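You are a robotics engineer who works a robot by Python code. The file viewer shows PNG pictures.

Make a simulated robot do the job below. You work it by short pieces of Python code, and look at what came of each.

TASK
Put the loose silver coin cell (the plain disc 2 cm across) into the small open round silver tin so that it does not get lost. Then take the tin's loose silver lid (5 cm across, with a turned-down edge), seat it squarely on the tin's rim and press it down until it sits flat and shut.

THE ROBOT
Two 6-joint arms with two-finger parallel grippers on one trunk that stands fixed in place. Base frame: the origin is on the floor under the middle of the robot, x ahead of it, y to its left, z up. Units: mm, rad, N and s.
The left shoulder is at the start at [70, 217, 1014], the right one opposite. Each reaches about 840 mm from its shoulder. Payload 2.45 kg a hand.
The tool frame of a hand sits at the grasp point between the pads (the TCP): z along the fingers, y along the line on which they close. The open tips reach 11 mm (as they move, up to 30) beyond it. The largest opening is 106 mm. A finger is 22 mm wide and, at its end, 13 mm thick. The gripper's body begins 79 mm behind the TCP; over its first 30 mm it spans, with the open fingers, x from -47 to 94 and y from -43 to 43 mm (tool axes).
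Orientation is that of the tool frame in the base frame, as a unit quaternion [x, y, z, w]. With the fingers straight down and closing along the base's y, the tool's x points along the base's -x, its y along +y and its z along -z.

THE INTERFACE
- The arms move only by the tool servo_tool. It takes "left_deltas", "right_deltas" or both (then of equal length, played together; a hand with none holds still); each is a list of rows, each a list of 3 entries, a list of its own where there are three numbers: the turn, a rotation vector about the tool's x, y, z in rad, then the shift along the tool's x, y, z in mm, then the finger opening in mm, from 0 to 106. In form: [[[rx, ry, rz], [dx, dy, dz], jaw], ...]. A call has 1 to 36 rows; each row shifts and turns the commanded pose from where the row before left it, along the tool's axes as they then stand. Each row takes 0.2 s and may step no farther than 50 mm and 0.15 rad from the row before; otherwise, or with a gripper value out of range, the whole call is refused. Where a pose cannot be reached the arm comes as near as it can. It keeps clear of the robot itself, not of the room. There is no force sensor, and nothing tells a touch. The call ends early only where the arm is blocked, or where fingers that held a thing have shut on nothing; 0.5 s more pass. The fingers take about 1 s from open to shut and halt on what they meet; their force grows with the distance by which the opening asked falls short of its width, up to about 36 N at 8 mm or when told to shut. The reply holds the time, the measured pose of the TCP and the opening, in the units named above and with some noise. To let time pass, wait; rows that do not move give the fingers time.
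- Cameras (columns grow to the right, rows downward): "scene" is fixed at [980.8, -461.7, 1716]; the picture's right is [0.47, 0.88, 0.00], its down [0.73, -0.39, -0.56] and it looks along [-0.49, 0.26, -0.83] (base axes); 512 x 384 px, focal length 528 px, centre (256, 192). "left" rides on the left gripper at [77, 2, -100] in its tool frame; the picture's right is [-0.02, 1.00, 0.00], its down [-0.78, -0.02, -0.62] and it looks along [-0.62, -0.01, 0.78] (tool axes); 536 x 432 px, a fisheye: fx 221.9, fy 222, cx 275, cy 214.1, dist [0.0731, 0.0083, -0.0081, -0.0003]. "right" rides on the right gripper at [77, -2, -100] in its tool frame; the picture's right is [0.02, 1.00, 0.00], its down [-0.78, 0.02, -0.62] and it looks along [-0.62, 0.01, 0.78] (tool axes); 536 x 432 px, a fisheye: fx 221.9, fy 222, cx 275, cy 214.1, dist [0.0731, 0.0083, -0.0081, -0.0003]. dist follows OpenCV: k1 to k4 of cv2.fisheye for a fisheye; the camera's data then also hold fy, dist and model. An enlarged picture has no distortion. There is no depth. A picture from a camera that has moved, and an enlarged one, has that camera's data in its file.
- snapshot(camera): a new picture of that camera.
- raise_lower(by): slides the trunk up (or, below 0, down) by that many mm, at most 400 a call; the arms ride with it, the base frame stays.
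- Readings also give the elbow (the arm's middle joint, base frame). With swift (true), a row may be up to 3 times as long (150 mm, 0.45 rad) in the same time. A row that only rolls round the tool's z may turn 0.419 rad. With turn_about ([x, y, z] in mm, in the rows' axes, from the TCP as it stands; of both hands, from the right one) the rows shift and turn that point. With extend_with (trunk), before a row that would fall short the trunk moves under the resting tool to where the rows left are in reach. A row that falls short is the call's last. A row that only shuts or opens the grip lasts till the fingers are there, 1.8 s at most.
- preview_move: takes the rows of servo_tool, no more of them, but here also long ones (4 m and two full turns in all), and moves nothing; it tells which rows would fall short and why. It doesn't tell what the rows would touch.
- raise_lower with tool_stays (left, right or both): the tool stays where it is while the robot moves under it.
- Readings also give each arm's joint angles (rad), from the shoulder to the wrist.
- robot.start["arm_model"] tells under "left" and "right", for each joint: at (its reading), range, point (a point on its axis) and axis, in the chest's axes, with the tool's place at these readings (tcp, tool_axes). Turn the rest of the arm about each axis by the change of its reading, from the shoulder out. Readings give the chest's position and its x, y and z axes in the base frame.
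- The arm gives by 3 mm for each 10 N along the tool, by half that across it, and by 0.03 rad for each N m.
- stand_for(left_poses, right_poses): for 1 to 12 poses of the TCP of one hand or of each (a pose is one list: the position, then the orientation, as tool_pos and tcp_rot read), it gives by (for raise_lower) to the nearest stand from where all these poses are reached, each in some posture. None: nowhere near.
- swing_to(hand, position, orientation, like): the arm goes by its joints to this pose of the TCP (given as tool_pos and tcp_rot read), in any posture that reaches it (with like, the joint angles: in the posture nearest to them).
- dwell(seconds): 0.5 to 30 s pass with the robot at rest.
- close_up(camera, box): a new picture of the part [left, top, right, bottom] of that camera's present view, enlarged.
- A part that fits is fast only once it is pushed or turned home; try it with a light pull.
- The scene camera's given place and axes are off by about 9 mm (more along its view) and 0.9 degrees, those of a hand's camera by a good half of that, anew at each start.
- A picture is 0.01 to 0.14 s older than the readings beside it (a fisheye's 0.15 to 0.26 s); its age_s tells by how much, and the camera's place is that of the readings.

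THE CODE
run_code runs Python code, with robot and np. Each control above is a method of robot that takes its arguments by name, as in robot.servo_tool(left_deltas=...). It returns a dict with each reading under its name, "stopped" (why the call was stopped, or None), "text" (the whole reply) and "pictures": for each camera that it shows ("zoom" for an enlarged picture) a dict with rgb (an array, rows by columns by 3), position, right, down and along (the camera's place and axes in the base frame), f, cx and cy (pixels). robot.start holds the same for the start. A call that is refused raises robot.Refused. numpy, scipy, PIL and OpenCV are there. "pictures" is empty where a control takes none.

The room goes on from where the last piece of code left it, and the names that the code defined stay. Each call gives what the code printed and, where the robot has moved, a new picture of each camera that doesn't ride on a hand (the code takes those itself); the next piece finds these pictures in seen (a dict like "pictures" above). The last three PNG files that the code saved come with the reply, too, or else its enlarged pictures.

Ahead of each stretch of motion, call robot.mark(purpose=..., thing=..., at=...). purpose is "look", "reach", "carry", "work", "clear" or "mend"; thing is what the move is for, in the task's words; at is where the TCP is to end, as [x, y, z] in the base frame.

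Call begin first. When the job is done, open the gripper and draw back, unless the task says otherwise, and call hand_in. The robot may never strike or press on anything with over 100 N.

Request:
begin()

```text
The code runs in /workdir/runs/start0.
time_s: 0.0
left_tool_pos: [401.7, 337.0, 928.8]
left_tcp_rot: [0.0, 1.0, 0.001, 0.0]
left_opening: 106.0
left_joint angles: [0.005, 2.4, 0.0, 2.039, 2.346, -1.236, 0.328]
left_elbow: [98.9, 418.2, 1233.3]
right_tool_pos: [286.1, -436.0, 1123.7]
right_tcp_rot: [0.0, 1.0, 0.0, 0.0]
right_opening: 106.1
right_joint angles: [0.543, 2.232, 0.0, 1.726, 2.295, -2.012, 0.136]
right_elbow: [1.3, -452.1, 1186.0]
trunk travel left (down, up): [-487.0, 453.0]
chest position: [0.9, 0.2, 1014.0]
chest axes: [[1.0, -0.0002, -0.0015], [0.0002, 1.0, 0.0003], [0.0015, -0.0003, 1.0]]
at 0 s; pictures: scene
```

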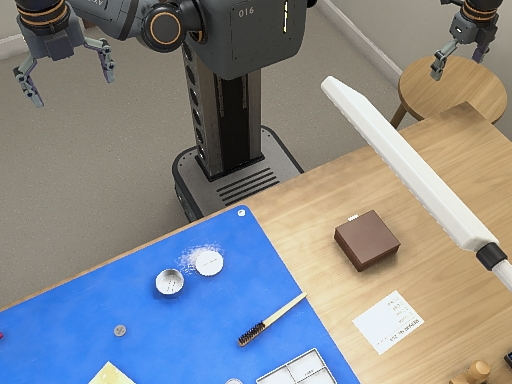

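```python
print(robot.start.keys())
print(robot.start['text'])
print(robot.start['arm_model'])
from PIL import Image
def sv(p,name):
    Image.fromarray(p['rgb']).save(name)
r=robot.close_up(camera='scene',box=[140,225,250,310])
print(r['text'])
z1=r['pictures']['zoom'];print({k:v for k,v in z1.items() if k!='rgb'}, z1['rgb'].shape)
r=robot.close_up(camera='scene',box=[80,300,165,364]); z2=r['pictures']['zoom']
r=robot.close_up(camera='scene',box=[0,190,380,384]); z3=r['pictures']['zoom']
```

```text
dict_keys(['stopped', 'text', 'time_s', 'left_tool_pos', 'left_tcp_rot', 'left_opening', 'left_joint angles', 'left_elbow', 'right_tool_pos', 'right_tcp_rot', 'right_opening', 'right_joint angles', 'right_elbow', 'trunk travel left (down, up)', 'chest position', 'chest axes', 'pictures', 'arm_model'])
time_s: 0.0
left_tool_pos: [401.7, 337.0, 928.8]
left_tcp_rot: [0.0, 1.0, 0.001, 0.0]
left_opening: 106.0
left_joint angles: [0.005, 2.4, 0.0, 2.039, 2.346, -1.236, 0.328]
left_elbow: [98.9, 418.2, 1233.3]
right_tool_pos: [286.1, -436.0, 1123.7]
right_tcp_rot: [0.0, 1.0, 0.0, 0.0]
right_opening: 106.1
right_joint angles: [0.543, 2.232, 0.0, 1.726, 2.295, -2.012, 0.136]
right_elbow: [1.3, -452.1, 1186.0]
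trunk travel left (down, up): [-487.0, 453.0]
chest position: [0.9, 0.2, 1014.0]
chest axes: [[1.0, -0.0002, -0.0015], [0.0002, 1.0, 0.0003], [0.0015, -0.0003, 1.0]]
{'left': {'at': [0.00506, 2.40035, 0.0, 2.03837, 2.3452, -1.23587, 0.32795], 'range': [[-1.15192, 2.96706], [-0.40143, 2.56563], [0.0, 0.0], [0.03491, 2.51327], [-2.86234, 2.86234], [-2.00713, 0.95993], [-3.00197, 3.00197]], 'point': [[68.4, 148.0, 0.5], [68.4, 217.0, 0.5], [68.0, 277.3, 66.3], [96.6, 418.0, 220.1], [202.1, 404.4, 206.0], [398.3, 337.7, 134.4], [398.4, 337.7, 79.4]], 'axis': [[0.0, -1.0, 0.0003], [1.0, 0.0, 0.0065], [0.0, 0.0, 0.0], [0.0044, 0.7374, -0.6754], [-0.8948, 0.3045, 0.3265], [-0.3222, -0.9467, -0.0003], [-0.0023, 0.0005, 1.0]], 'slides': [False, False, False, False, False, False, False], 'tcp': [398.8, 337.6, -82.6], 'tool_axes': [[-1.0, 0.0001, -0.0023], [0.0001, 1.0, -0.0005], [0.0023, -0.0005, -1.0]]}, 'right': {'at': [0.54297, 2.23193, 0.0, 1.72683, 2.29528, -2.01167, 0.13544], 'range': [[-1.15192, 2.96706], [-0.40143, 2.56563], [0.0, 0.0], [0.03491, 2.51327], [-2.86234, 2.86234], [-2.00713, 0.95993], [-3.00197, 3.00197]], 'point': [[68.4, -147.3, 0.6], [68.4, -216.4, 0.6], [40.0, -286.8, 47.5], [-0.9, -451.2, 172.3], [86.0, -461.6, 234.4], [282.1, -434.7, 328.7], [282.3, -434.8, 273.7]], 'axis': [[0.0, -1.0, 0.0003], [-0.8554, -0.0002, -0.5179], [0.0, 0.0, 0.0], [-0.4088, 0.6142, 0.675], [0.8944, 0.1227, 0.43], [0.1352, -0.9908, 0.0016], [0.0038, -0.0011, -1.0]], 'slides': [False, False, False, False, False, False, False], 'tcp': [282.9, -434.9, 111.7], 'tool_axes': [[-1.0, -0.0002, -0.0038], [-0.0002, 1.0, -0.0011], [0.0038, -0.0011, -1.0]]}}
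4.52 times; it has an f, cx and cy of its own
{'position': array([ 980.8, -461.7, 1716. ]), 'right': array([0.4677, 0.8839, 0.    ]), 'down': array([ 0.7329, -0.3878, -0.5591]), 'along': array([-0.4941,  0.2615, -0.8291]), 'f': 2383.1, 'cx': 531.6, 'cy': -149.1, 'age_s': 0.084} (384, 512, 3)
at 0 s; pictures: 002_zoom.png, 003_zoom.png, 004_zoom.png
```

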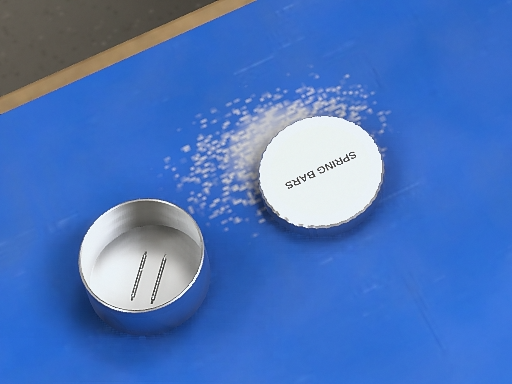

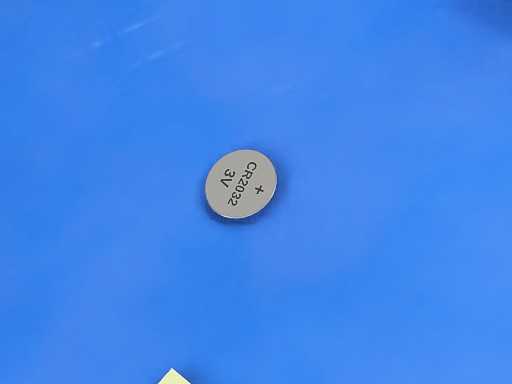

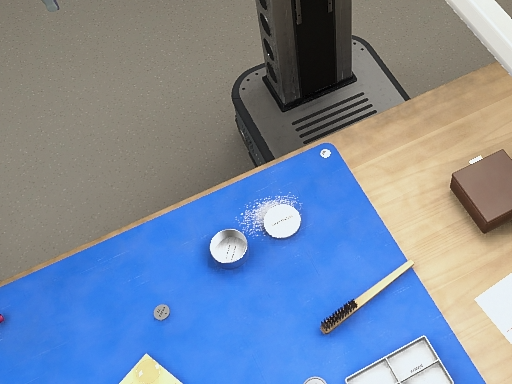

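```python
s0=robot.snapshot(camera='scene')['pictures']['scene']
r0=robot.snapshot(camera='right')['pictures']['right']
l0=robot.snapshot(camera='left')['pictures']['left']
for p in (s0,r0,l0): print({k:v for k,v in p.items() if k!='rgb'})
sv(r0,'r0.png');sv(l0,'l0.png')
Image.fromarray(s0['rgb']).resize((1024,768),Image.LANCZOS).save('s0.png')
```

```text
{'position': array([ 980.8, -461.7, 1716. ]), 'right': array([0.4677, 0.8839, 0.    ]), 'down': array([ 0.7329, -0.3878, -0.5591]), 'along': array([-0.4941,  0.2615, -0.8291]), 'f': 527.5, 'cx': 256.0, 'cy': 192.0, 'age_s': 0.084}
{'position': array([ 209.6, -436.4, 1223.8]), 'right': array([-0.0213,  0.9998, -0.0012]), 'down': array([0.7817, 0.0174, 0.6234]), 'along': array([ 0.6233,  0.0124, -0.7819]), 'f': 221.9, 'cx': 275.0, 'cy': 214.1, 'fy': 222.0, 'dist': array([ 0.0731,  0.0083, -0.0081, -0.0003]), 'model': 'fisheye', 'age_s': 0.221}
{'position': array([ 324.8,  338.3, 1029.8]), 'right': array([ 2.220e-02,  9.998e-01, -9.000e-04]), 'down': array([ 0.7832, -0.0167,  0.6215]), 'along': array([ 0.6213, -0.0145, -0.7834]), 'f': 221.9, 'cx': 275.0, 'cy': 214.1, 'fy': 222.0, 'dist': array([ 0.0731,  0.0083, -0.0081, -0.0003]), 'model': 'fisheye', 'age_s': 0.215}
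at 0 s; pictures: r0.png, l0.png, s0.png
```

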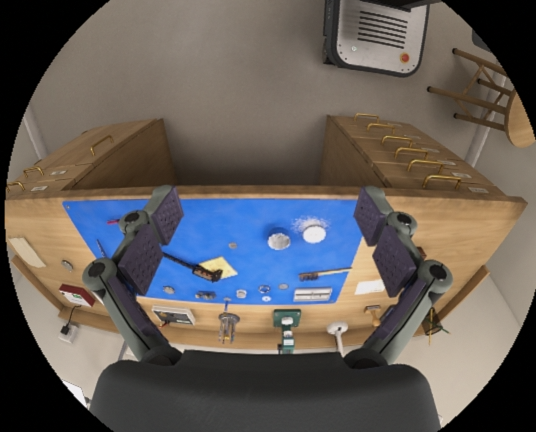

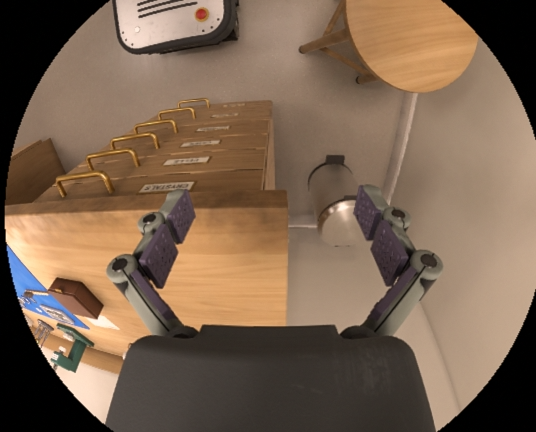

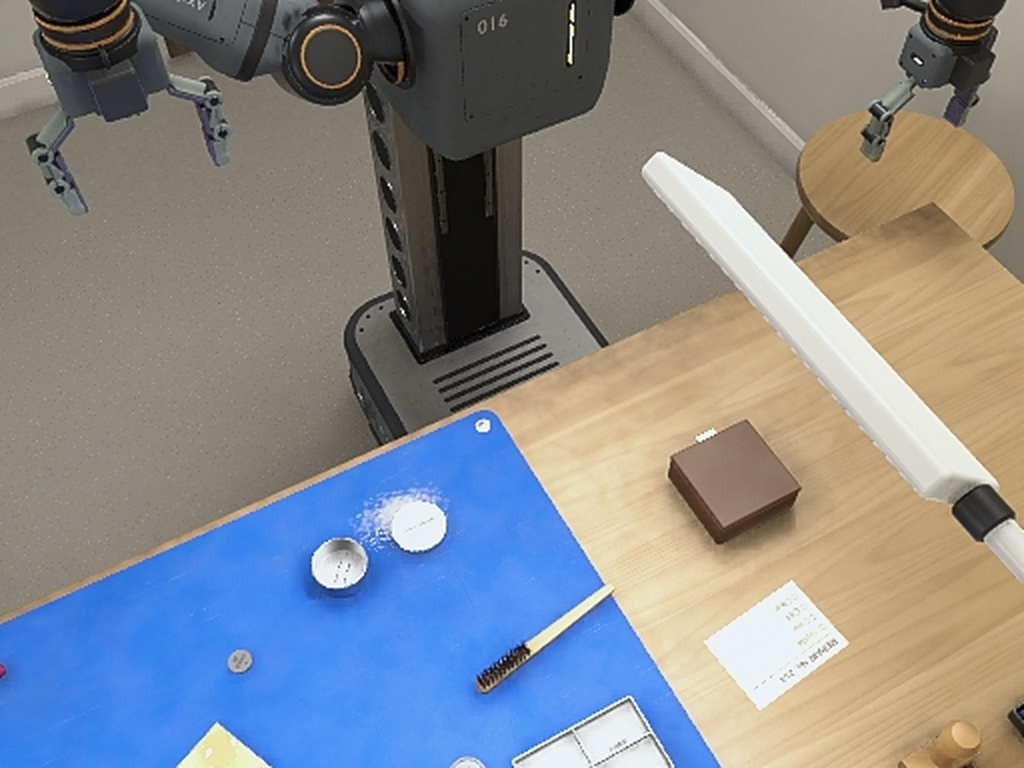

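```python
r=robot.close_up(camera='right',box=[215,200,345,280]); rz0=r['pictures']['zoom'];print({k:v for k,v in rz0.items() if k!='rgb'},rz0['rgb'].shape)
r=robot.close_up(camera='right',box=[130,180,390,360]); rz1=r['pictures']['zoom']
def up(p,name,k=2):
    im=Image.fromarray(p['rgb']); im.resize((im.width*k,im.height*k),Image.BICUBIC).save(name)
up(rz0,'a.png');up(rz1,'b.png')
```

```text
{'position': array([ 209.6, -436.4, 1223.8]), 'right': array([-0.0213,  0.9998, -0.0012]), 'down': array([0.7817, 0.0174, 0.6234]), 'along': array([ 0.6233,  0.0124, -0.7819]), 'f': 872.8, 'cx': 246.1, 'cy': 160.3, 'age_s': 0.221} (536, 536, 3)
at 0 s; pictures: a.png, b.png
```

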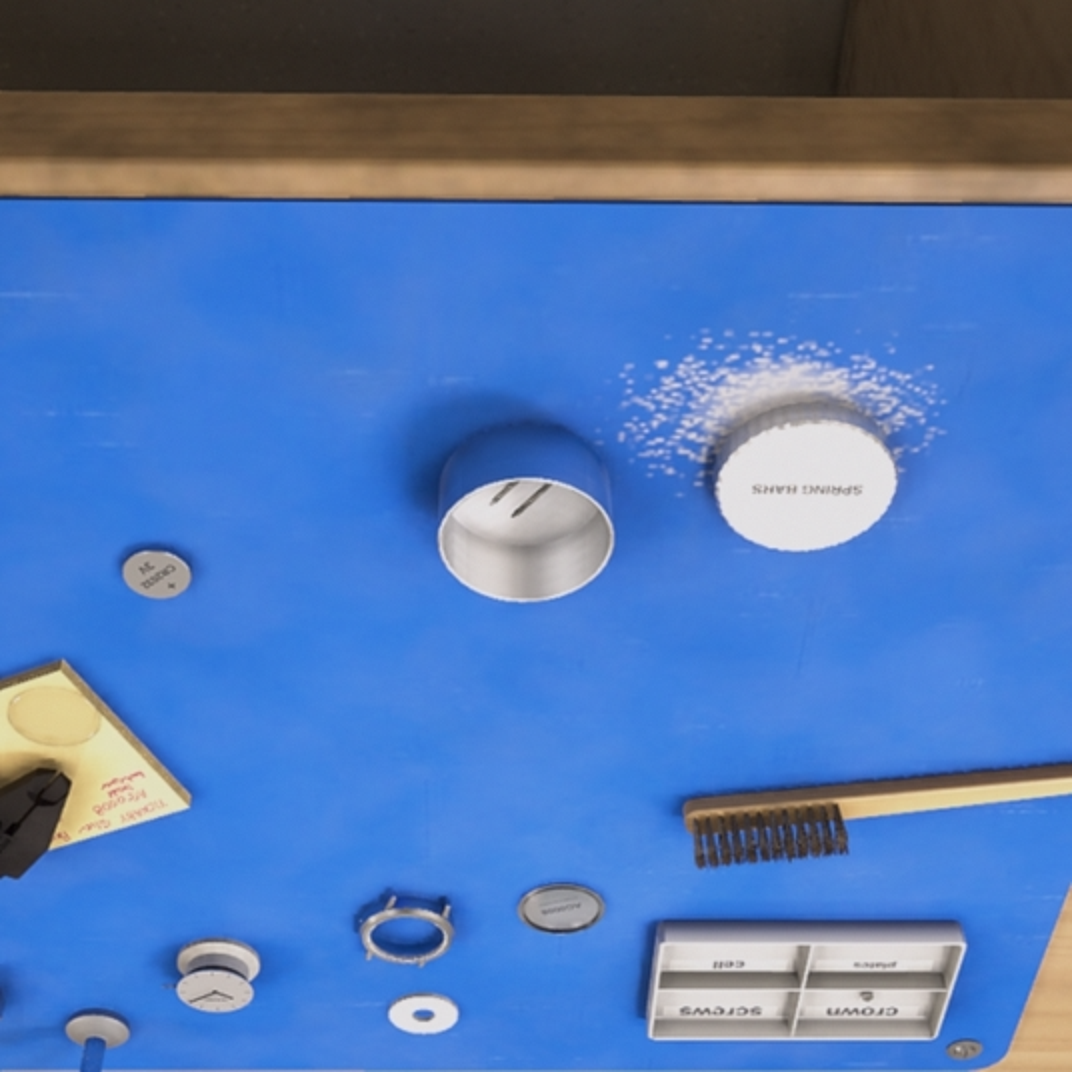

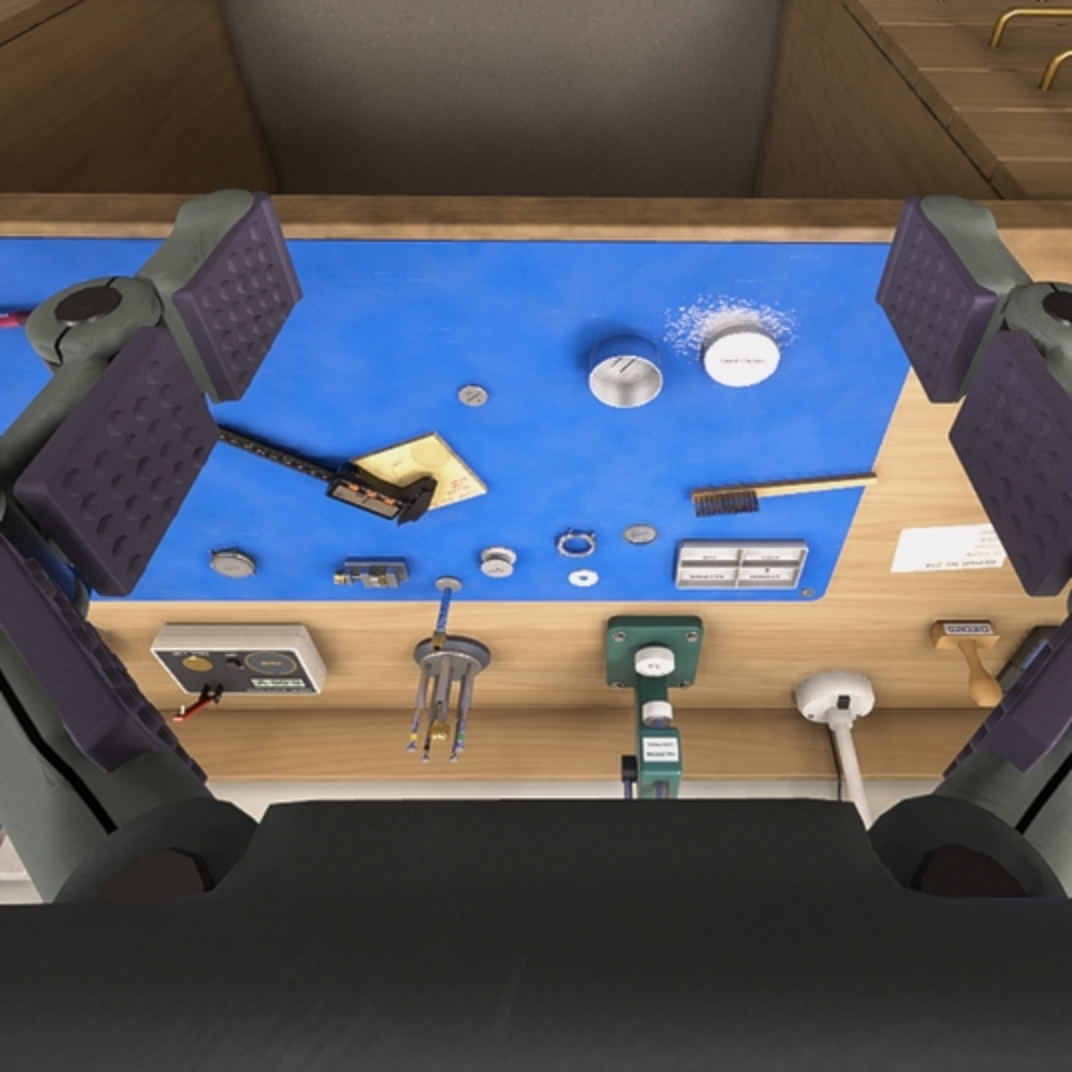

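```python
import cv2
from scipy.spatial.transform import Rotation as Rot
def ray(p,u,v):
    if 'dist' in p and p.get('model')=='fisheye':
        K=np.array([[p['f'],0,p['cx']],[0,p['fy'],p['cy']],[0,0,1.]])
        x,y=cv2.fisheye.undistortPoints(np.array([[[u,v]]],float),K,np.array(p['dist']))[0,0]
    else:
        x=(u-p['cx'])/p['f'];y=(v-p['cy'])/p['f']
    d=p['right']*x+p['down']*y+p['along']
    return np.array(p['position'],float),d/np.linalg.norm(d)
def tri(*rs):
    A=np.zeros((3,3));b=np.zeros(3)
    for o,d in rs:
        M=np.eye(3)-np.outer(d,d);A+=M;b+=M@o
    X=np.linalg.solve(A,b)
    return X,[np.linalg.norm(np.cross(X-o,d)) for o,d in rs]
def onz(p,u,v,z):
    o,d=ray(p,u,v);return o+d*(z-o[2])/d[2]
def proj(p,X):
    X=np.atleast_2d(X)-p['position']
    c=np.stack([X@p['right'],X@p['down'],X@p['along']],1)
    if p.get('model')=='fisheye':
        K=np.array([[p['f'],0,p['cx']],[0,p['fy'],p['cy']],[0,0,1.]])
        return cv2.fisheye.projectPoints(c[None],np.zeros(3),np.zeros(3),K,np.array(p['dist']))[0][0]
    return np.stack([p['cx']+p['f']*c[:,0]/c[:,2],p['cy']+p['f']*c[:,1]/c[:,2]],1)
np.set_printoptions(precision=2,suppress=True)
print('coin',tri(ray(z2,241,184),ray(rz0,157/2,574/2)))
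print('tin rim',tri(ray(z1,142,256),ray(rz0,527/2,539/2)))
print('lid top',tri(ray(z1,321,172),ray(rz0,807/2,485/2)))
for nm,p,a,b,z in [('coin',rz0,(123/2,574/2),(191/2,574/2),None)]:
    pass
for z in (750,770,790,810):
    print(z,np.linalg.norm(onz(rz0,123/2,574/2,z)-onz(rz0,191/2,574/2,z)),np.linalg.norm(onz(rz0,439/2,539/2,z)-onz(rz0,615/2,539/2,z)),np.linalg.norm(onz(rz0,717/2,485/2,z)-onz(rz0,897/2,485/2,z)),
     '|',np.linalg.norm(onz(z2,205,184,z)-onz(z2,277,184,z)),np.linalg.norm(onz(z1,79,256,z)-onz(z1,205,256,z)),np.linalg.norm(onz(z1,259,172,z)-onz(z1,383,172,z)))
```

```text
coin (array([ 606.91, -526.68,  853.11]), [np.float64(4.609686400036659), np.float64(4.609686400036431)])
tin rim (array([ 572.37, -416.98,  869.58]), [np.float64(2.0542374373414467), np.float64(2.0542374373414694)])
lid top (array([ 564.39, -336.78,  853.5 ]), [np.float64(0.1350243152781214), np.float64(0.13502431527810602)])
750 26.71341369776646 67.86297283795632 67.51869493703667 | 22.513686100253885 55.26780408799051 55.575687223575116
770 25.585789649739155 64.99834755986612 64.66860228456576 | 22.047564234824254 54.12354313378781 54.425051877331335
790 24.458165601711737 62.13372228177592 61.81850963209486 | 21.581442369394516 52.979282179585205 53.27441653108761
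810 23.330541553684544 59.26909700368578 58.968416979623896 | 21.115320503964934 51.83502122538244 52.12378118484378
at 0 s; pictures: none, as the robot has not moved
```

```python
for P in ([607,-527,880],[600,-520,885],[572,-417,900],[564,-337,880],[607,-527,950]):
    print(P, robot.stand_for(right_poses=[P+[0,1,0,0]])['text'])
def rows_from(cur_p,cur_q,tp,tq,jaw):
    R0=Rot.from_quat(cur_q);R1=Rot.from_quat(tq)
    return [[list((R0.inv()*R1).as_rotvec()),list(R0.inv().apply(np.array(tp)-cur_p)),jaw]]
st=robot.start
for P in ([607,-527,950],[607,-527,880],[572,-417,900]):
    print(robot.preview_move(right_deltas=rows_from(np.array(st['right_tool_pos']),st['right_tcp_rot'],P,[0,1,0,0],40))['text'])
fl=robot.close_up(camera='right',box=[110,170,210,270])['pictures']['zoom']
fr=robot.close_up(camera='right',box=[335,170,435,270])['pictures']['zoom']
fs=robot.close_up(camera='scene',box=[0,10,130,115])['pictures']['zoom']
up(fl,'a.png');up(fr,'b.png');up(fs,'c.png')
```

```text
[607, -527, 880] by: None
[600, -520, 885] by: None
[572, -417, 900] by: 200.0
[564, -337, 880] by: 200.0
[607, -527, 950] by: None
right hand would fall short: row 1 (row 1: joint 2 at its end (1 is at the shoulder); short by 67.0 mm and 0.0 rad; the last pose is in reach with the trunk moved by 100.0 mm; with extend_with the robot looks for a place from which the rows are in reach)
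right hand would fall short: row 1 (row 1: joint 2 at its end (1 is at the shoulder); short by 40.0 mm and 0.0 rad; another posture of the arm reaches the last pose; with extend_with the robot looks for a place from which the rows are in reach)
right hand would fall short: row 1 (row 1: joint 2 at its end (1 is at the shoulder); short by 79.0 mm and 0.0 rad; the last pose is in reach with the trunk moved by 200.0 mm; with extend_with the robot looks for a place from which the rows are in reach)
at 0 s; pictures: scene, a.png, b.png, c.png
```

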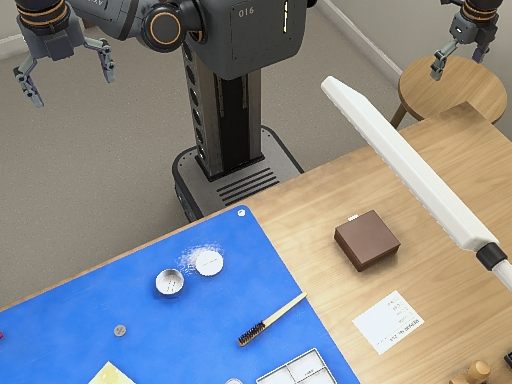

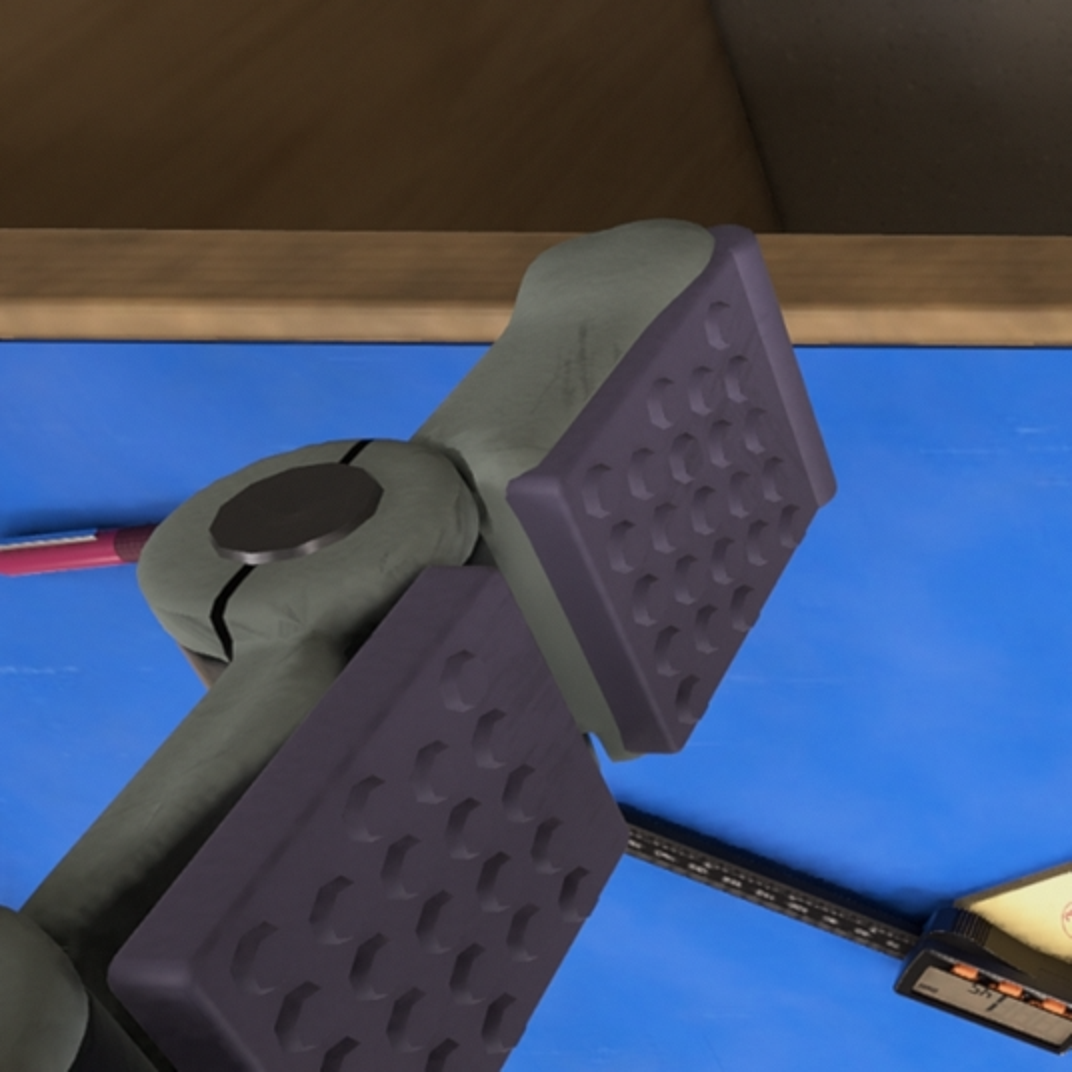

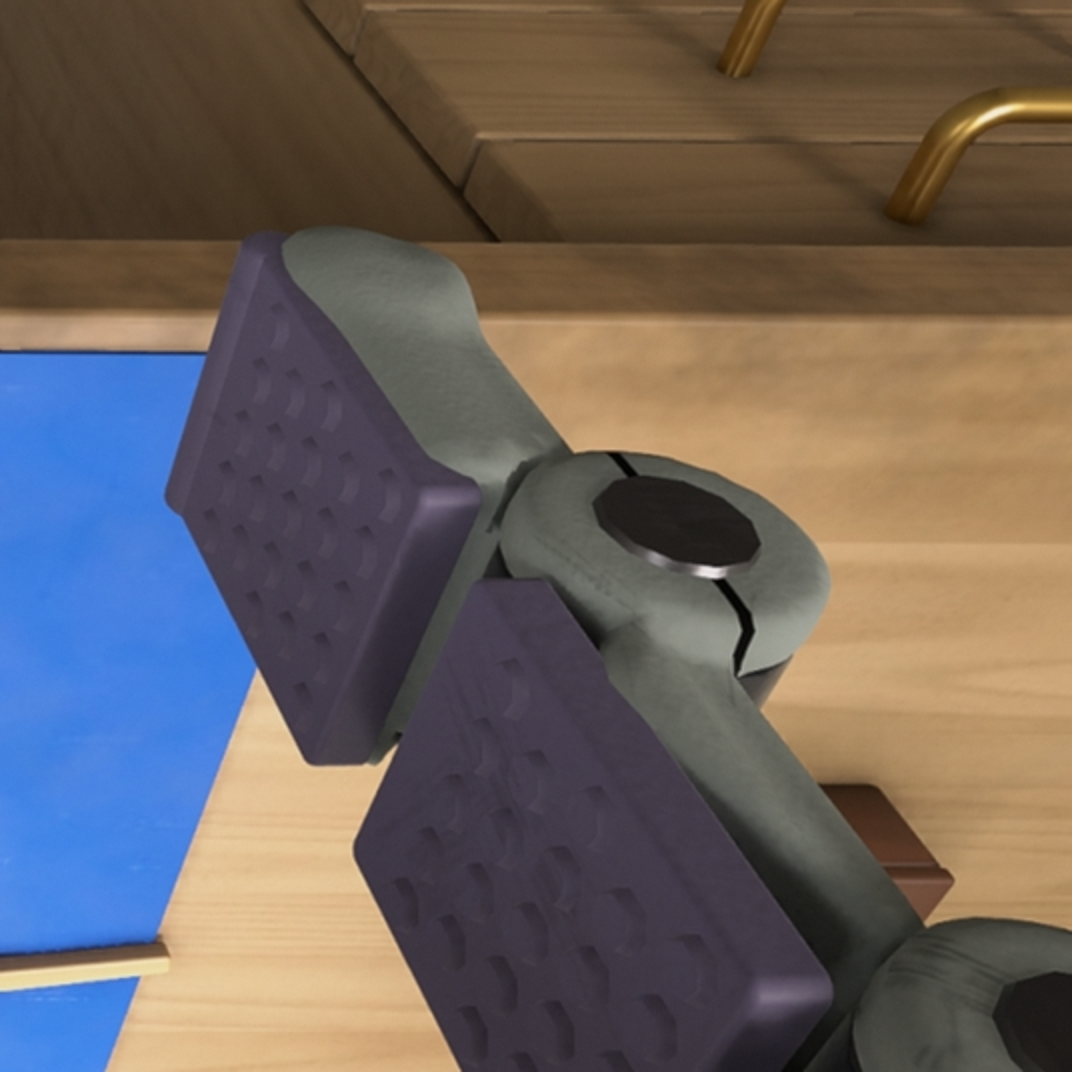

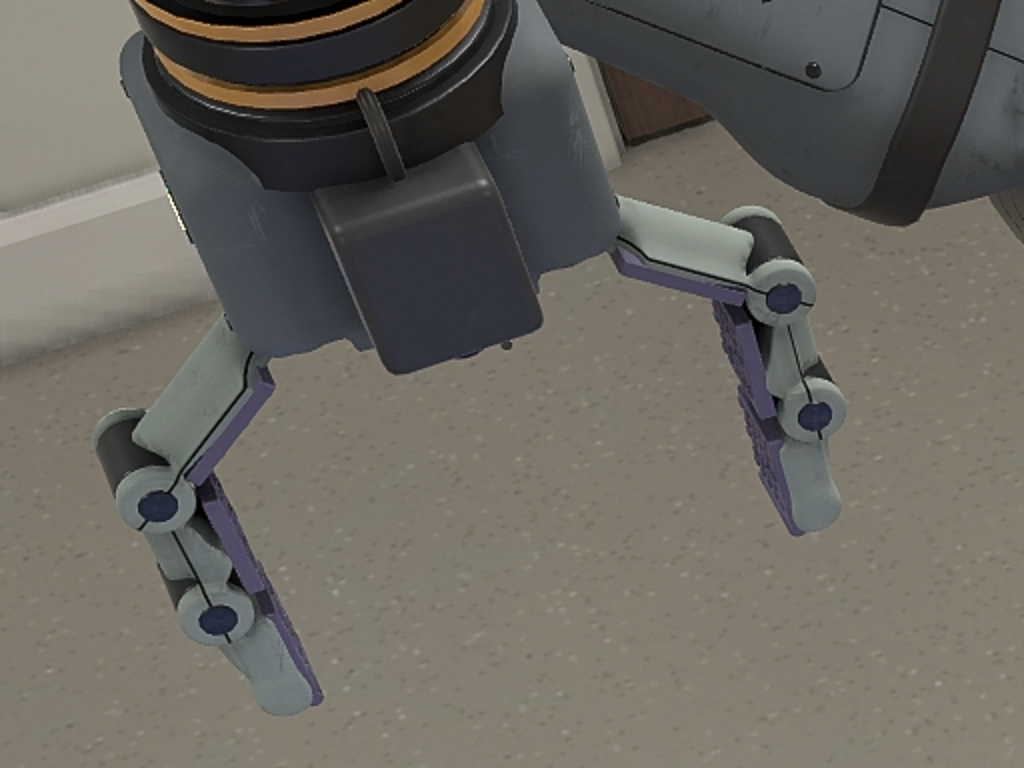

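```python
from scipy.optimize import least_squares
AM=robot.start['arm_model']['right']
def fk(q,dz=0,full=False):
    R=np.eye(3);t=np.zeros(3);pts=[]
    for i in range(7):
        a=np.array(AM['axis'][i]);p=np.array(AM['point'][i])
        pts.append(R@p+t)
        if np.linalg.norm(a)<.5: continue
        Ri=Rot.from_rotvec(a/np.linalg.norm(a)*(q[i]-AM['at'][i])).as_matrix()
        t=R@(p-Ri@p)+t;R=R@Ri
    c=np.array([0.9,0.2,1014+dz])
    P=R@np.array(AM['tcp'])+t+c;Rt=R@np.array(AM['tool_axes']).T
    return (P,Rt,np.array(pts)+c) if full else (P,Rt)
idx=[0,1,3,4,5,6]
lo=np.array(AM['range'])[idx,0];hi=np.array(AM['range'])[idx,1]
def ik(P,Rt,dz,q0):
    def f(x):
        q=np.zeros(7);q[idx]=x;p,R=fk(q,dz)
        return np.r_[p-P,300*Rot.from_matrix(R.T@Rt).as_rotvec()]
    s=least_squares(f,np.clip(np.array(q0)[idx],lo+1e-3,hi-1e-3),bounds=(lo,hi))
    q=np.zeros(7);q[idx]=s.x;return q,np.linalg.norm(s.fun)
print(fk(AM['at']))
Rd=Rot.from_quat([0,1,0,0]).as_matrix()
for dz in (50,100,150,200,250,300):
    print('dz',dz)
    for P in ([607,-527,880],[597,-522,890],[607,-527,940],[572,-417,900],[572,-417,950],[564,-337,880],[564,-337,940]):
        q,e=ik(np.array(P),Rd,dz,AM['at']);print('  ',P,q,round(e,1),fk(q,dz,True)[2][3])
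```

```text
(array([ 283.8, -434.7, 1125.7]), array([[-1., -0.,  0.],
       [-0.,  1., -0.],
       [-0., -0., -1.]]))
dz 50
   [607, -527, 880] [-1.08  2.57  0.    0.71  2.86 -1.26 -0.44] 17.6 [ 302.81 -378.22 1157.49]
   [597, -522, 890] [-1.06  2.57  0.    0.71  2.86 -1.3  -0.44] 9.1 [ 300.93 -378.22 1162.09]
   [607, -527, 940] [-1.01  2.57  0.    0.63  2.86 -1.4  -0.46] 20.4 [ 296.53 -378.22 1171.95]
   [572, -417, 900] [-0.69  2.57  0.    1.33  2.69 -1.05 -0.17] 28.0 [ 249.95 -378.2  1239.34]
   [572, -417, 950] [-0.6   2.57  0.    1.31  2.68 -1.15 -0.17] 33.3 [ 233.76 -378.19 1254.66]
   [564, -337, 880] [-0.57  2.57  0.    1.62  2.64 -0.87 -0.03] 60.5 [ 229.15 -378.19 1258.56]
   [564, -337, 940] [-0.46  2.57  0.    1.6   2.65 -0.99 -0.03] 65.2 [ 206.   -378.19 1275.52]
dz 100
   [607, -527, 880] [ 1.34  0.53  0.    0.33  0.12 -1.7  -0.51] 0.0 [ 325.73 -367.23 1085.33]
   [597, -522, 890] [-1.11  2.57  0.    0.78  2.86 -1.18 -0.42] 12.3 [ 306.04 -378.23 1198.93]
   [607, -527, 940] [-1.07  2.57  0.    0.7   2.86 -1.29 -0.44] 17.5 [ 301.8  -378.22 1210.01]
   [572, -417, 900] [-0.78  2.57  0.    1.34  2.7  -0.95 -0.17] 26.1 [ 266.04 -378.2  1271.  ]
   [572, -417, 950] [-0.69  2.57  0.    1.33  2.69 -1.05 -0.17] 28.0 [ 249.95 -378.2  1289.34]
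   [564, -337, 880] [-0.68  2.57  0.    1.62  2.65 -0.76 -0.04] 60.2 [ 248.44 -378.2  1290.89]
   [564, -337, 940] [-0.55  2.57  0.    1.62  2.64 -0.89 -0.03] 61.0 [ 225.25 -378.19 1311.7 ]
dz 150
   [607, -527, 880] [ 1.33  0.52  0.    0.19  0.12 -1.55 -0.51] 1.6 [ 326.67 -364.98 1132.22]
   [597, -522, 890] [ 1.13  0.55  0.    0.55  0.23 -1.73 -0.47] 0.0 [ 311.65 -371.1  1082.8 ]
   [607, -527, 940] [ 1.35  0.53  0.    0.34  0.11 -1.72 -0.51] 0.0 [ 325.98 -367.41 1138.66]
   [572, -417, 900] [-0.89  2.57  0.    1.33  2.73 -0.86 -0.2 ] 27.7 [ 281.26 -378.21 1299.64]
   [572, -417, 950] [-0.78  2.57  0.    1.34  2.7  -0.95 -0.17] 26.1 [ 266.04 -378.2  1321.  ]
   [564, -337, 880] [-0.79  2.57  0.    1.61  2.67 -0.66 -0.06] 63.1 [ 266.8  -378.21 1320.04]
   [564, -337, 940] [-0.66  2.57  0.    1.62  2.65 -0.78 -0.03] 60.0 [ 244.63 -378.2  1344.68]
dz 200
   [607, -527, 880] [ 1.24  0.52  0.    0.19  0.16 -1.46 -0.51] 7.6 [ 323.62 -363.22 1158.69]
   [597, -522, 890] [ 1.13  0.53  0.    0.4   0.22 -1.58 -0.48] 0.0 [ 314.24 -366.39 1131.74]
   [607, -527, 940] [ 1.35  0.52  0.    0.19  0.11 -1.57 -0.51] 0.8 [ 327.08 -365.22 1186.98]
   [572, -417, 900] [ 0.72  0.46  0.    1.17  0.36 -1.92 -0.19] 0.0 [ 266.84 -348.66 1033.36]
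   [572, -417, 950] [-0.89  2.57  0.    1.33  2.73 -0.86 -0.2 ] 27.7 [ 281.26 -378.21 1349.64]
   [564, -337, 880] [-0.9   2.57  0.    1.59  2.71 -0.56 -0.12] 69.2 [ 283.35 -378.21 1346.29]
   [564, -337, 940] [-0.77  2.57  0.    1.61  2.66 -0.68 -0.06] 62.2 [ 263.24 -378.2  1374.45]
dz 250
   [607, -527, 880] [ 1.15  0.51  0.    0.19  0.2  -1.36 -0.5 ] 16.9 [ 319.05 -360.57 1185.84]
   [597, -522, 890] [ 1.16  0.51  0.    0.19  0.2  -1.4  -0.51] 5.9 [ 319.73 -361.34 1189.51]
   [607, -527, 940] [ 1.26  0.52  0.    0.19  0.15 -1.48 -0.51] 6.2 [ 324.36 -363.64 1213.35]
   [572, -417, 900] [ 0.67  0.44  0.    1.09  0.35 -1.8  -0.2 ] 0.0 [ 260.17 -342.53 1072.18]
   [572, -417, 950] [ 0.72  0.46  0.    1.17  0.36 -1.92 -0.19] 0.0 [ 266.84 -348.66 1083.36]
   [564, -337, 880] [-1.02  2.57  0.    1.55  2.8  -0.47 -0.21] 78.6 [ 297.37 -378.22 1370.17]
   [564, -337, 940] [-0.88  2.57  0.    1.59  2.7  -0.58 -0.1 ] 67.7 [ 280.23 -378.21 1401.25]
dz 300
   [607, -527, 880] [ 1.07  0.49  0.    0.19  0.24 -1.26 -0.5 ] 29.3 [ 313.07 -357.11 1213.91]
   [597, -522, 890] [ 1.08  0.5   0.    0.19  0.23 -1.29 -0.5 ] 17.8 [ 313.91 -357.96 1217.18]
   [607, -527, 940] [ 1.17  0.51  0.    0.19  0.19 -1.38 -0.51] 14.8 [ 320.08 -361.17 1240.34]
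   [572, -417, 900] [ 0.65  0.41  0.    0.97  0.32 -1.66 -0.23] 0.0 [ 258.93 -334.69 1116.07]
   [572, -417, 950] [ 0.67  0.44  0.    1.09  0.35 -1.8  -0.2 ] 0.0 [ 260.17 -342.53 1122.18]
   [564, -337, 880] [ 0.54  0.27  0.    1.14  0.23 -1.7  -0.11] 0.0 [ 243.31 -294.64 1084.42]
   [564, -337, 940] [-1.    2.57  0.    1.56  2.78 -0.49 -0.18] 76.5 [ 294.8  -378.22 1425.55]
at 0 s; pictures: none, as the robot has not moved
```

```python
qd=[0.9,0.5,0,0.9,0.3,-1.8,-0.3]
for dz in (130,160,190,220,250):
    print('dz',dz)
    for P in ([607,-527,880],[592,-522,895],[580,-520,980],[560,-510,980],[572,-417,900],[560,-417,950],[564,-337,880],[550,-340,895],[550,-340,940]):
        q,e=ik(np.array(P),Rd,dz,qd);print('  ',P,q,round(e,1),fk(q,dz,True)[2][3])
print('lamp base',onz(rz1,835/2,700/2,870))
for z in (1150,1200,1250,1300,1350,1400):
    print(z,onz(s0,328,80,z),onz(s0,485,250,z))
```

```text
dz 130
   [607, -527, 880] [ 1.37  0.53  0.    0.19  0.1  -1.58 -0.51] 0.1 [ 327.44 -365.42 1121.76]
   [592, -522, 895] [ 1.11  0.56  0.    0.65  0.25 -1.82 -0.45] 0.0 [ 308.12 -375.26 1060.43]
   [580, -520, 980] [ 1.22  0.58  0.    0.74  0.21 -2.01 -0.46] 2.6 [ 312.71 -379.92 1086.57]
   [560, -510, 980] [ 1.2   0.59  0.    0.75  0.23 -2.01 -0.46] 24.1 [ 310.49 -381.73 1082.59]
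   [572, -417, 900] [ 0.82  0.48  0.    1.18  0.37 -2.01 -0.2 ] 17.7 [ 283.44 -353.69  987.57]
   [560, -417, 950] [ 0.86  0.52  0.    1.2   0.42 -2.01 -0.19] 52.2 [ 283.77 -365.26  998.99]
   [564, -337, 880] [ 0.7   0.34  0.    1.36  0.31 -2.01 -0.07] 32.6 [ 272.44 -314.99  948.66]
   [550, -340, 895] [ 0.63  0.41  0.    1.47  0.42 -2.01 -0.03] 47.1 [ 254.22 -334.14  941.36]
   [550, -340, 940] [ 0.62  0.5   0.    1.56  0.56 -2.01  0.03] 72.6 [ 246.34 -358.15  949.86]
dz 160
   [607, -527, 880] [ 1.31  0.52  0.    0.19  0.13 -1.53 -0.51] 2.6 [ 326.19 -364.7  1137.47]
   [592, -522, 895] [ 1.08  0.56  0.    0.61  0.26 -1.75 -0.45] 0.0 [ 305.9  -373.67 1081.63]
   [580, -520, 980] [ 1.13  0.59  0.    0.79  0.26 -1.98 -0.44] 0.0 [ 305.16 -382.23 1095.7 ]
   [560, -510, 980] [ 1.04  0.62  0.    0.91  0.34 -2.01 -0.4 ] 13.8 [ 293.16 -389.08 1077.55]
   [572, -417, 900] [ 0.77  0.47  0.    1.21  0.37 -2.01 -0.18] 0.2 [ 275.15 -351.98 1005.47]
   [560, -417, 950] [ 0.79  0.53  0.    1.25  0.44 -2.01 -0.17] 35.4 [ 272.66 -365.82 1014.37]
   [564, -337, 880] [ 0.66  0.32  0.    1.36  0.29 -2.01 -0.07] 14.1 [ 265.72 -310.92  970.  ]
   [550, -340, 895] [ 0.61  0.38  0.    1.45  0.37 -2.01 -0.04] 29.0 [ 252.39 -325.31  964.87]
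   [550, -340, 940] [ 0.63  0.43  0.    1.49  0.45 -2.01 -0.02] 55.9 [ 253.84 -339.86  974.43]
dz 190
   [607, -527, 880] [ 1.26  0.52  0.    0.19  0.15 -1.48 -0.51] 6.2 [ 324.36 -363.64 1153.35]
   [592, -522, 895] [ 1.06  0.55  0.    0.55  0.26 -1.68 -0.46] 0.0 [ 305.68 -371.09 1106.87]
   [580, -520, 980] [ 1.07  0.59  0.    0.8   0.29 -1.93 -0.43] 0.0 [ 299.72 -382.49 1111.47]
   [560, -510, 980] [ 0.93  0.63  0.    1.    0.4  -2.01 -0.36] 0.0 [ 279.5  -392.69 1085.91]
   [572, -417, 900] [ 0.73  0.46  0.    1.18  0.37 -1.94 -0.18] 0.0 [ 268.69 -349.63 1026.12]
   [560, -417, 950] [ 0.74  0.51  0.    1.26  0.43 -2.01 -0.16] 18.0 [ 266.84 -362.37 1034.22]
   [564, -337, 880] [ 0.62  0.31  0.    1.35  0.27 -1.99 -0.07] 0.0 [ 259.16 -307.11  992.22]
   [550, -340, 895] [ 0.59  0.35  0.    1.43  0.33 -2.01 -0.05] 10.3 [ 248.98 -318.21  988.45]
   [550, -340, 940] [ 0.62  0.39  0.    1.46  0.39 -2.01 -0.04] 38.2 [ 253.6  -329.42  998.13]
dz 220
   [607, -527, 880] [ 1.2   0.51  0.    0.19  0.18 -1.42 -0.51] 11.0 [ 321.97 -362.26 1169.45]
   [592, -522, 895] [ 1.07  0.53  0.    0.44  0.24 -1.58 -0.48] 0.0 [ 308.86 -367.45 1138.93]
   [580, -520, 980] [ 1.02  0.59  0.    0.79  0.31 -1.87 -0.42] 0.0 [ 295.18 -381.7  1129.69]
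   [560, -510, 980] [ 0.88  0.63  0.    0.99  0.42 -1.95 -0.35] 0.0 [ 273.26 -391.81 1104.29]
   [572, -417, 900] [ 0.69  0.45  0.    1.14  0.36 -1.87 -0.19] 0.0 [ 263.62 -346.45 1048.34]
   [560, -417, 950] [ 0.71  0.5   0.    1.27  0.41 -2.01 -0.16] 0.1 [ 261.97 -358.03 1055.21]
   [564, -337, 880] [ 0.59  0.3   0.    1.31  0.26 -1.91 -0.08] 0.0 [ 252.48 -304.26 1015.27]
   [550, -340, 895] [ 0.56  0.33  0.    1.41  0.31 -1.97 -0.06] 0.0 [ 243.35 -313.38 1011.72]
   [550, -340, 940] [ 0.6   0.36  0.    1.44  0.35 -2.01 -0.05] 19.7 [ 250.81 -321.61 1021.62]
dz 250
   [607, -527, 880] [ 1.15  0.51  0.    0.19  0.2  -1.36 -0.5 ] 16.9 [ 319.05 -360.57 1185.84]
   [592, -522, 895] [ 1.17  0.51  0.    0.19  0.19 -1.41 -0.51] 1.5 [ 319.56 -362.63 1191.48]
   [580, -520, 980] [ 0.98  0.58  0.    0.76  0.32 -1.8  -0.42] 0.0 [ 291.95 -379.88 1150.35]
   [560, -510, 980] [ 0.83  0.62  0.    0.97  0.42 -1.88 -0.35] 0.0 [ 268.35 -389.79 1124.38]
   [572, -417, 900] [ 0.67  0.44  0.    1.09  0.35 -1.8  -0.2 ] 0.0 [ 260.17 -342.53 1072.18]
   [560, -417, 950] [ 0.67  0.49  0.    1.24  0.4  -1.94 -0.16] 0.0 [ 255.46 -355.15 1076.31]
   [564, -337, 880] [ 0.57  0.29  0.    1.26  0.25 -1.84 -0.09] 0.0 [ 247.41 -300.93 1039.85]
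   [550, -340, 895] [ 0.53  0.32  0.    1.36  0.29 -1.9  -0.07] 0.0 [ 236.92 -309.85 1035.37]
   [550, -340, 940] [ 0.57  0.34  0.    1.43  0.31 -2.01 -0.05] 0.7 [ 247.01 -315.05 1045.36]
lamp base [1082.49 -163.65  870.  ]
1150 [ 514.01  -91.62 1150.  ] [ 847.03  -78.73 1150.  ]
1200 [ 555.24 -124.32 1200.  ] [ 858.85 -112.56 1200.  ]
1250 [ 596.48 -157.01 1250.  ] [ 870.67 -146.39 1250.  ]
1300 [ 637.72 -189.7  1300.  ] [ 882.48 -180.23 1300.  ]
1350 [ 678.95 -222.39 1350.  ] [ 894.3  -214.06 1350.  ]
1400 [ 720.19 -255.09 1400.  ] [ 906.12 -247.89 1400.  ]
at 0 s; pictures: none, as the robot has not moved
```

```python
dz=170
q1,e=ik(np.array([580,-518,970]),Rd,dz,qd);print(q1,e)
q0=np.array(AM['at'])
for s in np.linspace(0,1,11):
    P,R,pts=fk(q0+(q1-q0)*s,dz,True);print(round(s,1),P,R[:,2],'elbow',pts[3],'wrist',pts[5])
A_coin=robot.close_up(camera='right',box=[188,200,278,290])['pictures']['zoom']
A_tin=robot.close_up(camera='right',box=[250,192,340,282])['pictures']['zoom']
S_tin=robot.close_up(camera='scene',box=[147,240,232,304])['pictures']['zoom']
S_coin=z2
up(A_coin,'a.png');up(A_tin,'b.png');up(S_tin,'c.png')
```

```text
[ 1.08  0.59  0.    0.81  0.29 -1.95 -0.43] 2.5033413970645506e-12
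0.0 [ 283.8 -434.7 1295.7] [ 0. -0. -1.] elbow [   0.  -451.  1356.3] wrist [ 283.  -434.5 1512.7]
0.1 [ 307.52 -485.54 1289.22] [ 0.13 -0.   -0.99] elbow [  13.88 -477.7  1318.62] wrist [ 278.97 -485.41 1504.34]
0.2 [ 331.73 -533.37 1273.79] [ 0.23  0.   -0.97] elbow [  33.85 -497.37 1279.99] wrist [ 281.81 -533.65 1484.97]
0.3 [ 357.36 -575.28 1248.65] [ 0.3   0.   -0.96] elbow [  59.41 -509.5  1241.99] wrist [ 293.09 -576.21 1455.92]
0.4 [ 385.31 -608.08 1214.33] [ 0.33  0.01 -0.94] elbow [  89.78 -513.74 1206.13] wrist [ 313.71 -610.14 1419.17]
0.5 [ 415.99 -628.81 1172.66] [ 0.33  0.02 -0.94] elbow [ 123.89 -510.   1173.76] wrist [ 343.77 -632.73 1377.26]
0.6 [ 449.14 -635.28 1126.61] [ 0.31  0.03 -0.95] elbow [ 160.47 -498.36 1146.02] wrist [ 382.51 -641.7  1333.03]
0.7 [ 483.76 -626.45 1079.79] [ 0.26  0.04 -0.97] elbow [ 198.05 -479.15 1123.8 ] wrist [ 428.28 -635.34 1289.39]
0.8 [ 518.28 -602.69 1035.96] [ 0.18  0.05 -0.98] elbow [ 235.08 -452.87 1107.67] wrist [ 478.62 -612.62 1249.07]
0.9 [ 550.9  -565.65  998.48] [ 0.09  0.04 -0.99] elbow [ 269.97 -420.24 1097.9 ] wrist [ 530.39 -573.32 1214.38]
1.0 [ 580. -518.  970.] [-0. -0. -1.] elbow [ 301.16 -382.13 1094.44] wrist [ 580.04 -518.05 1187.  ]
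at 0 s; pictures: a.png, b.png, c.png
```

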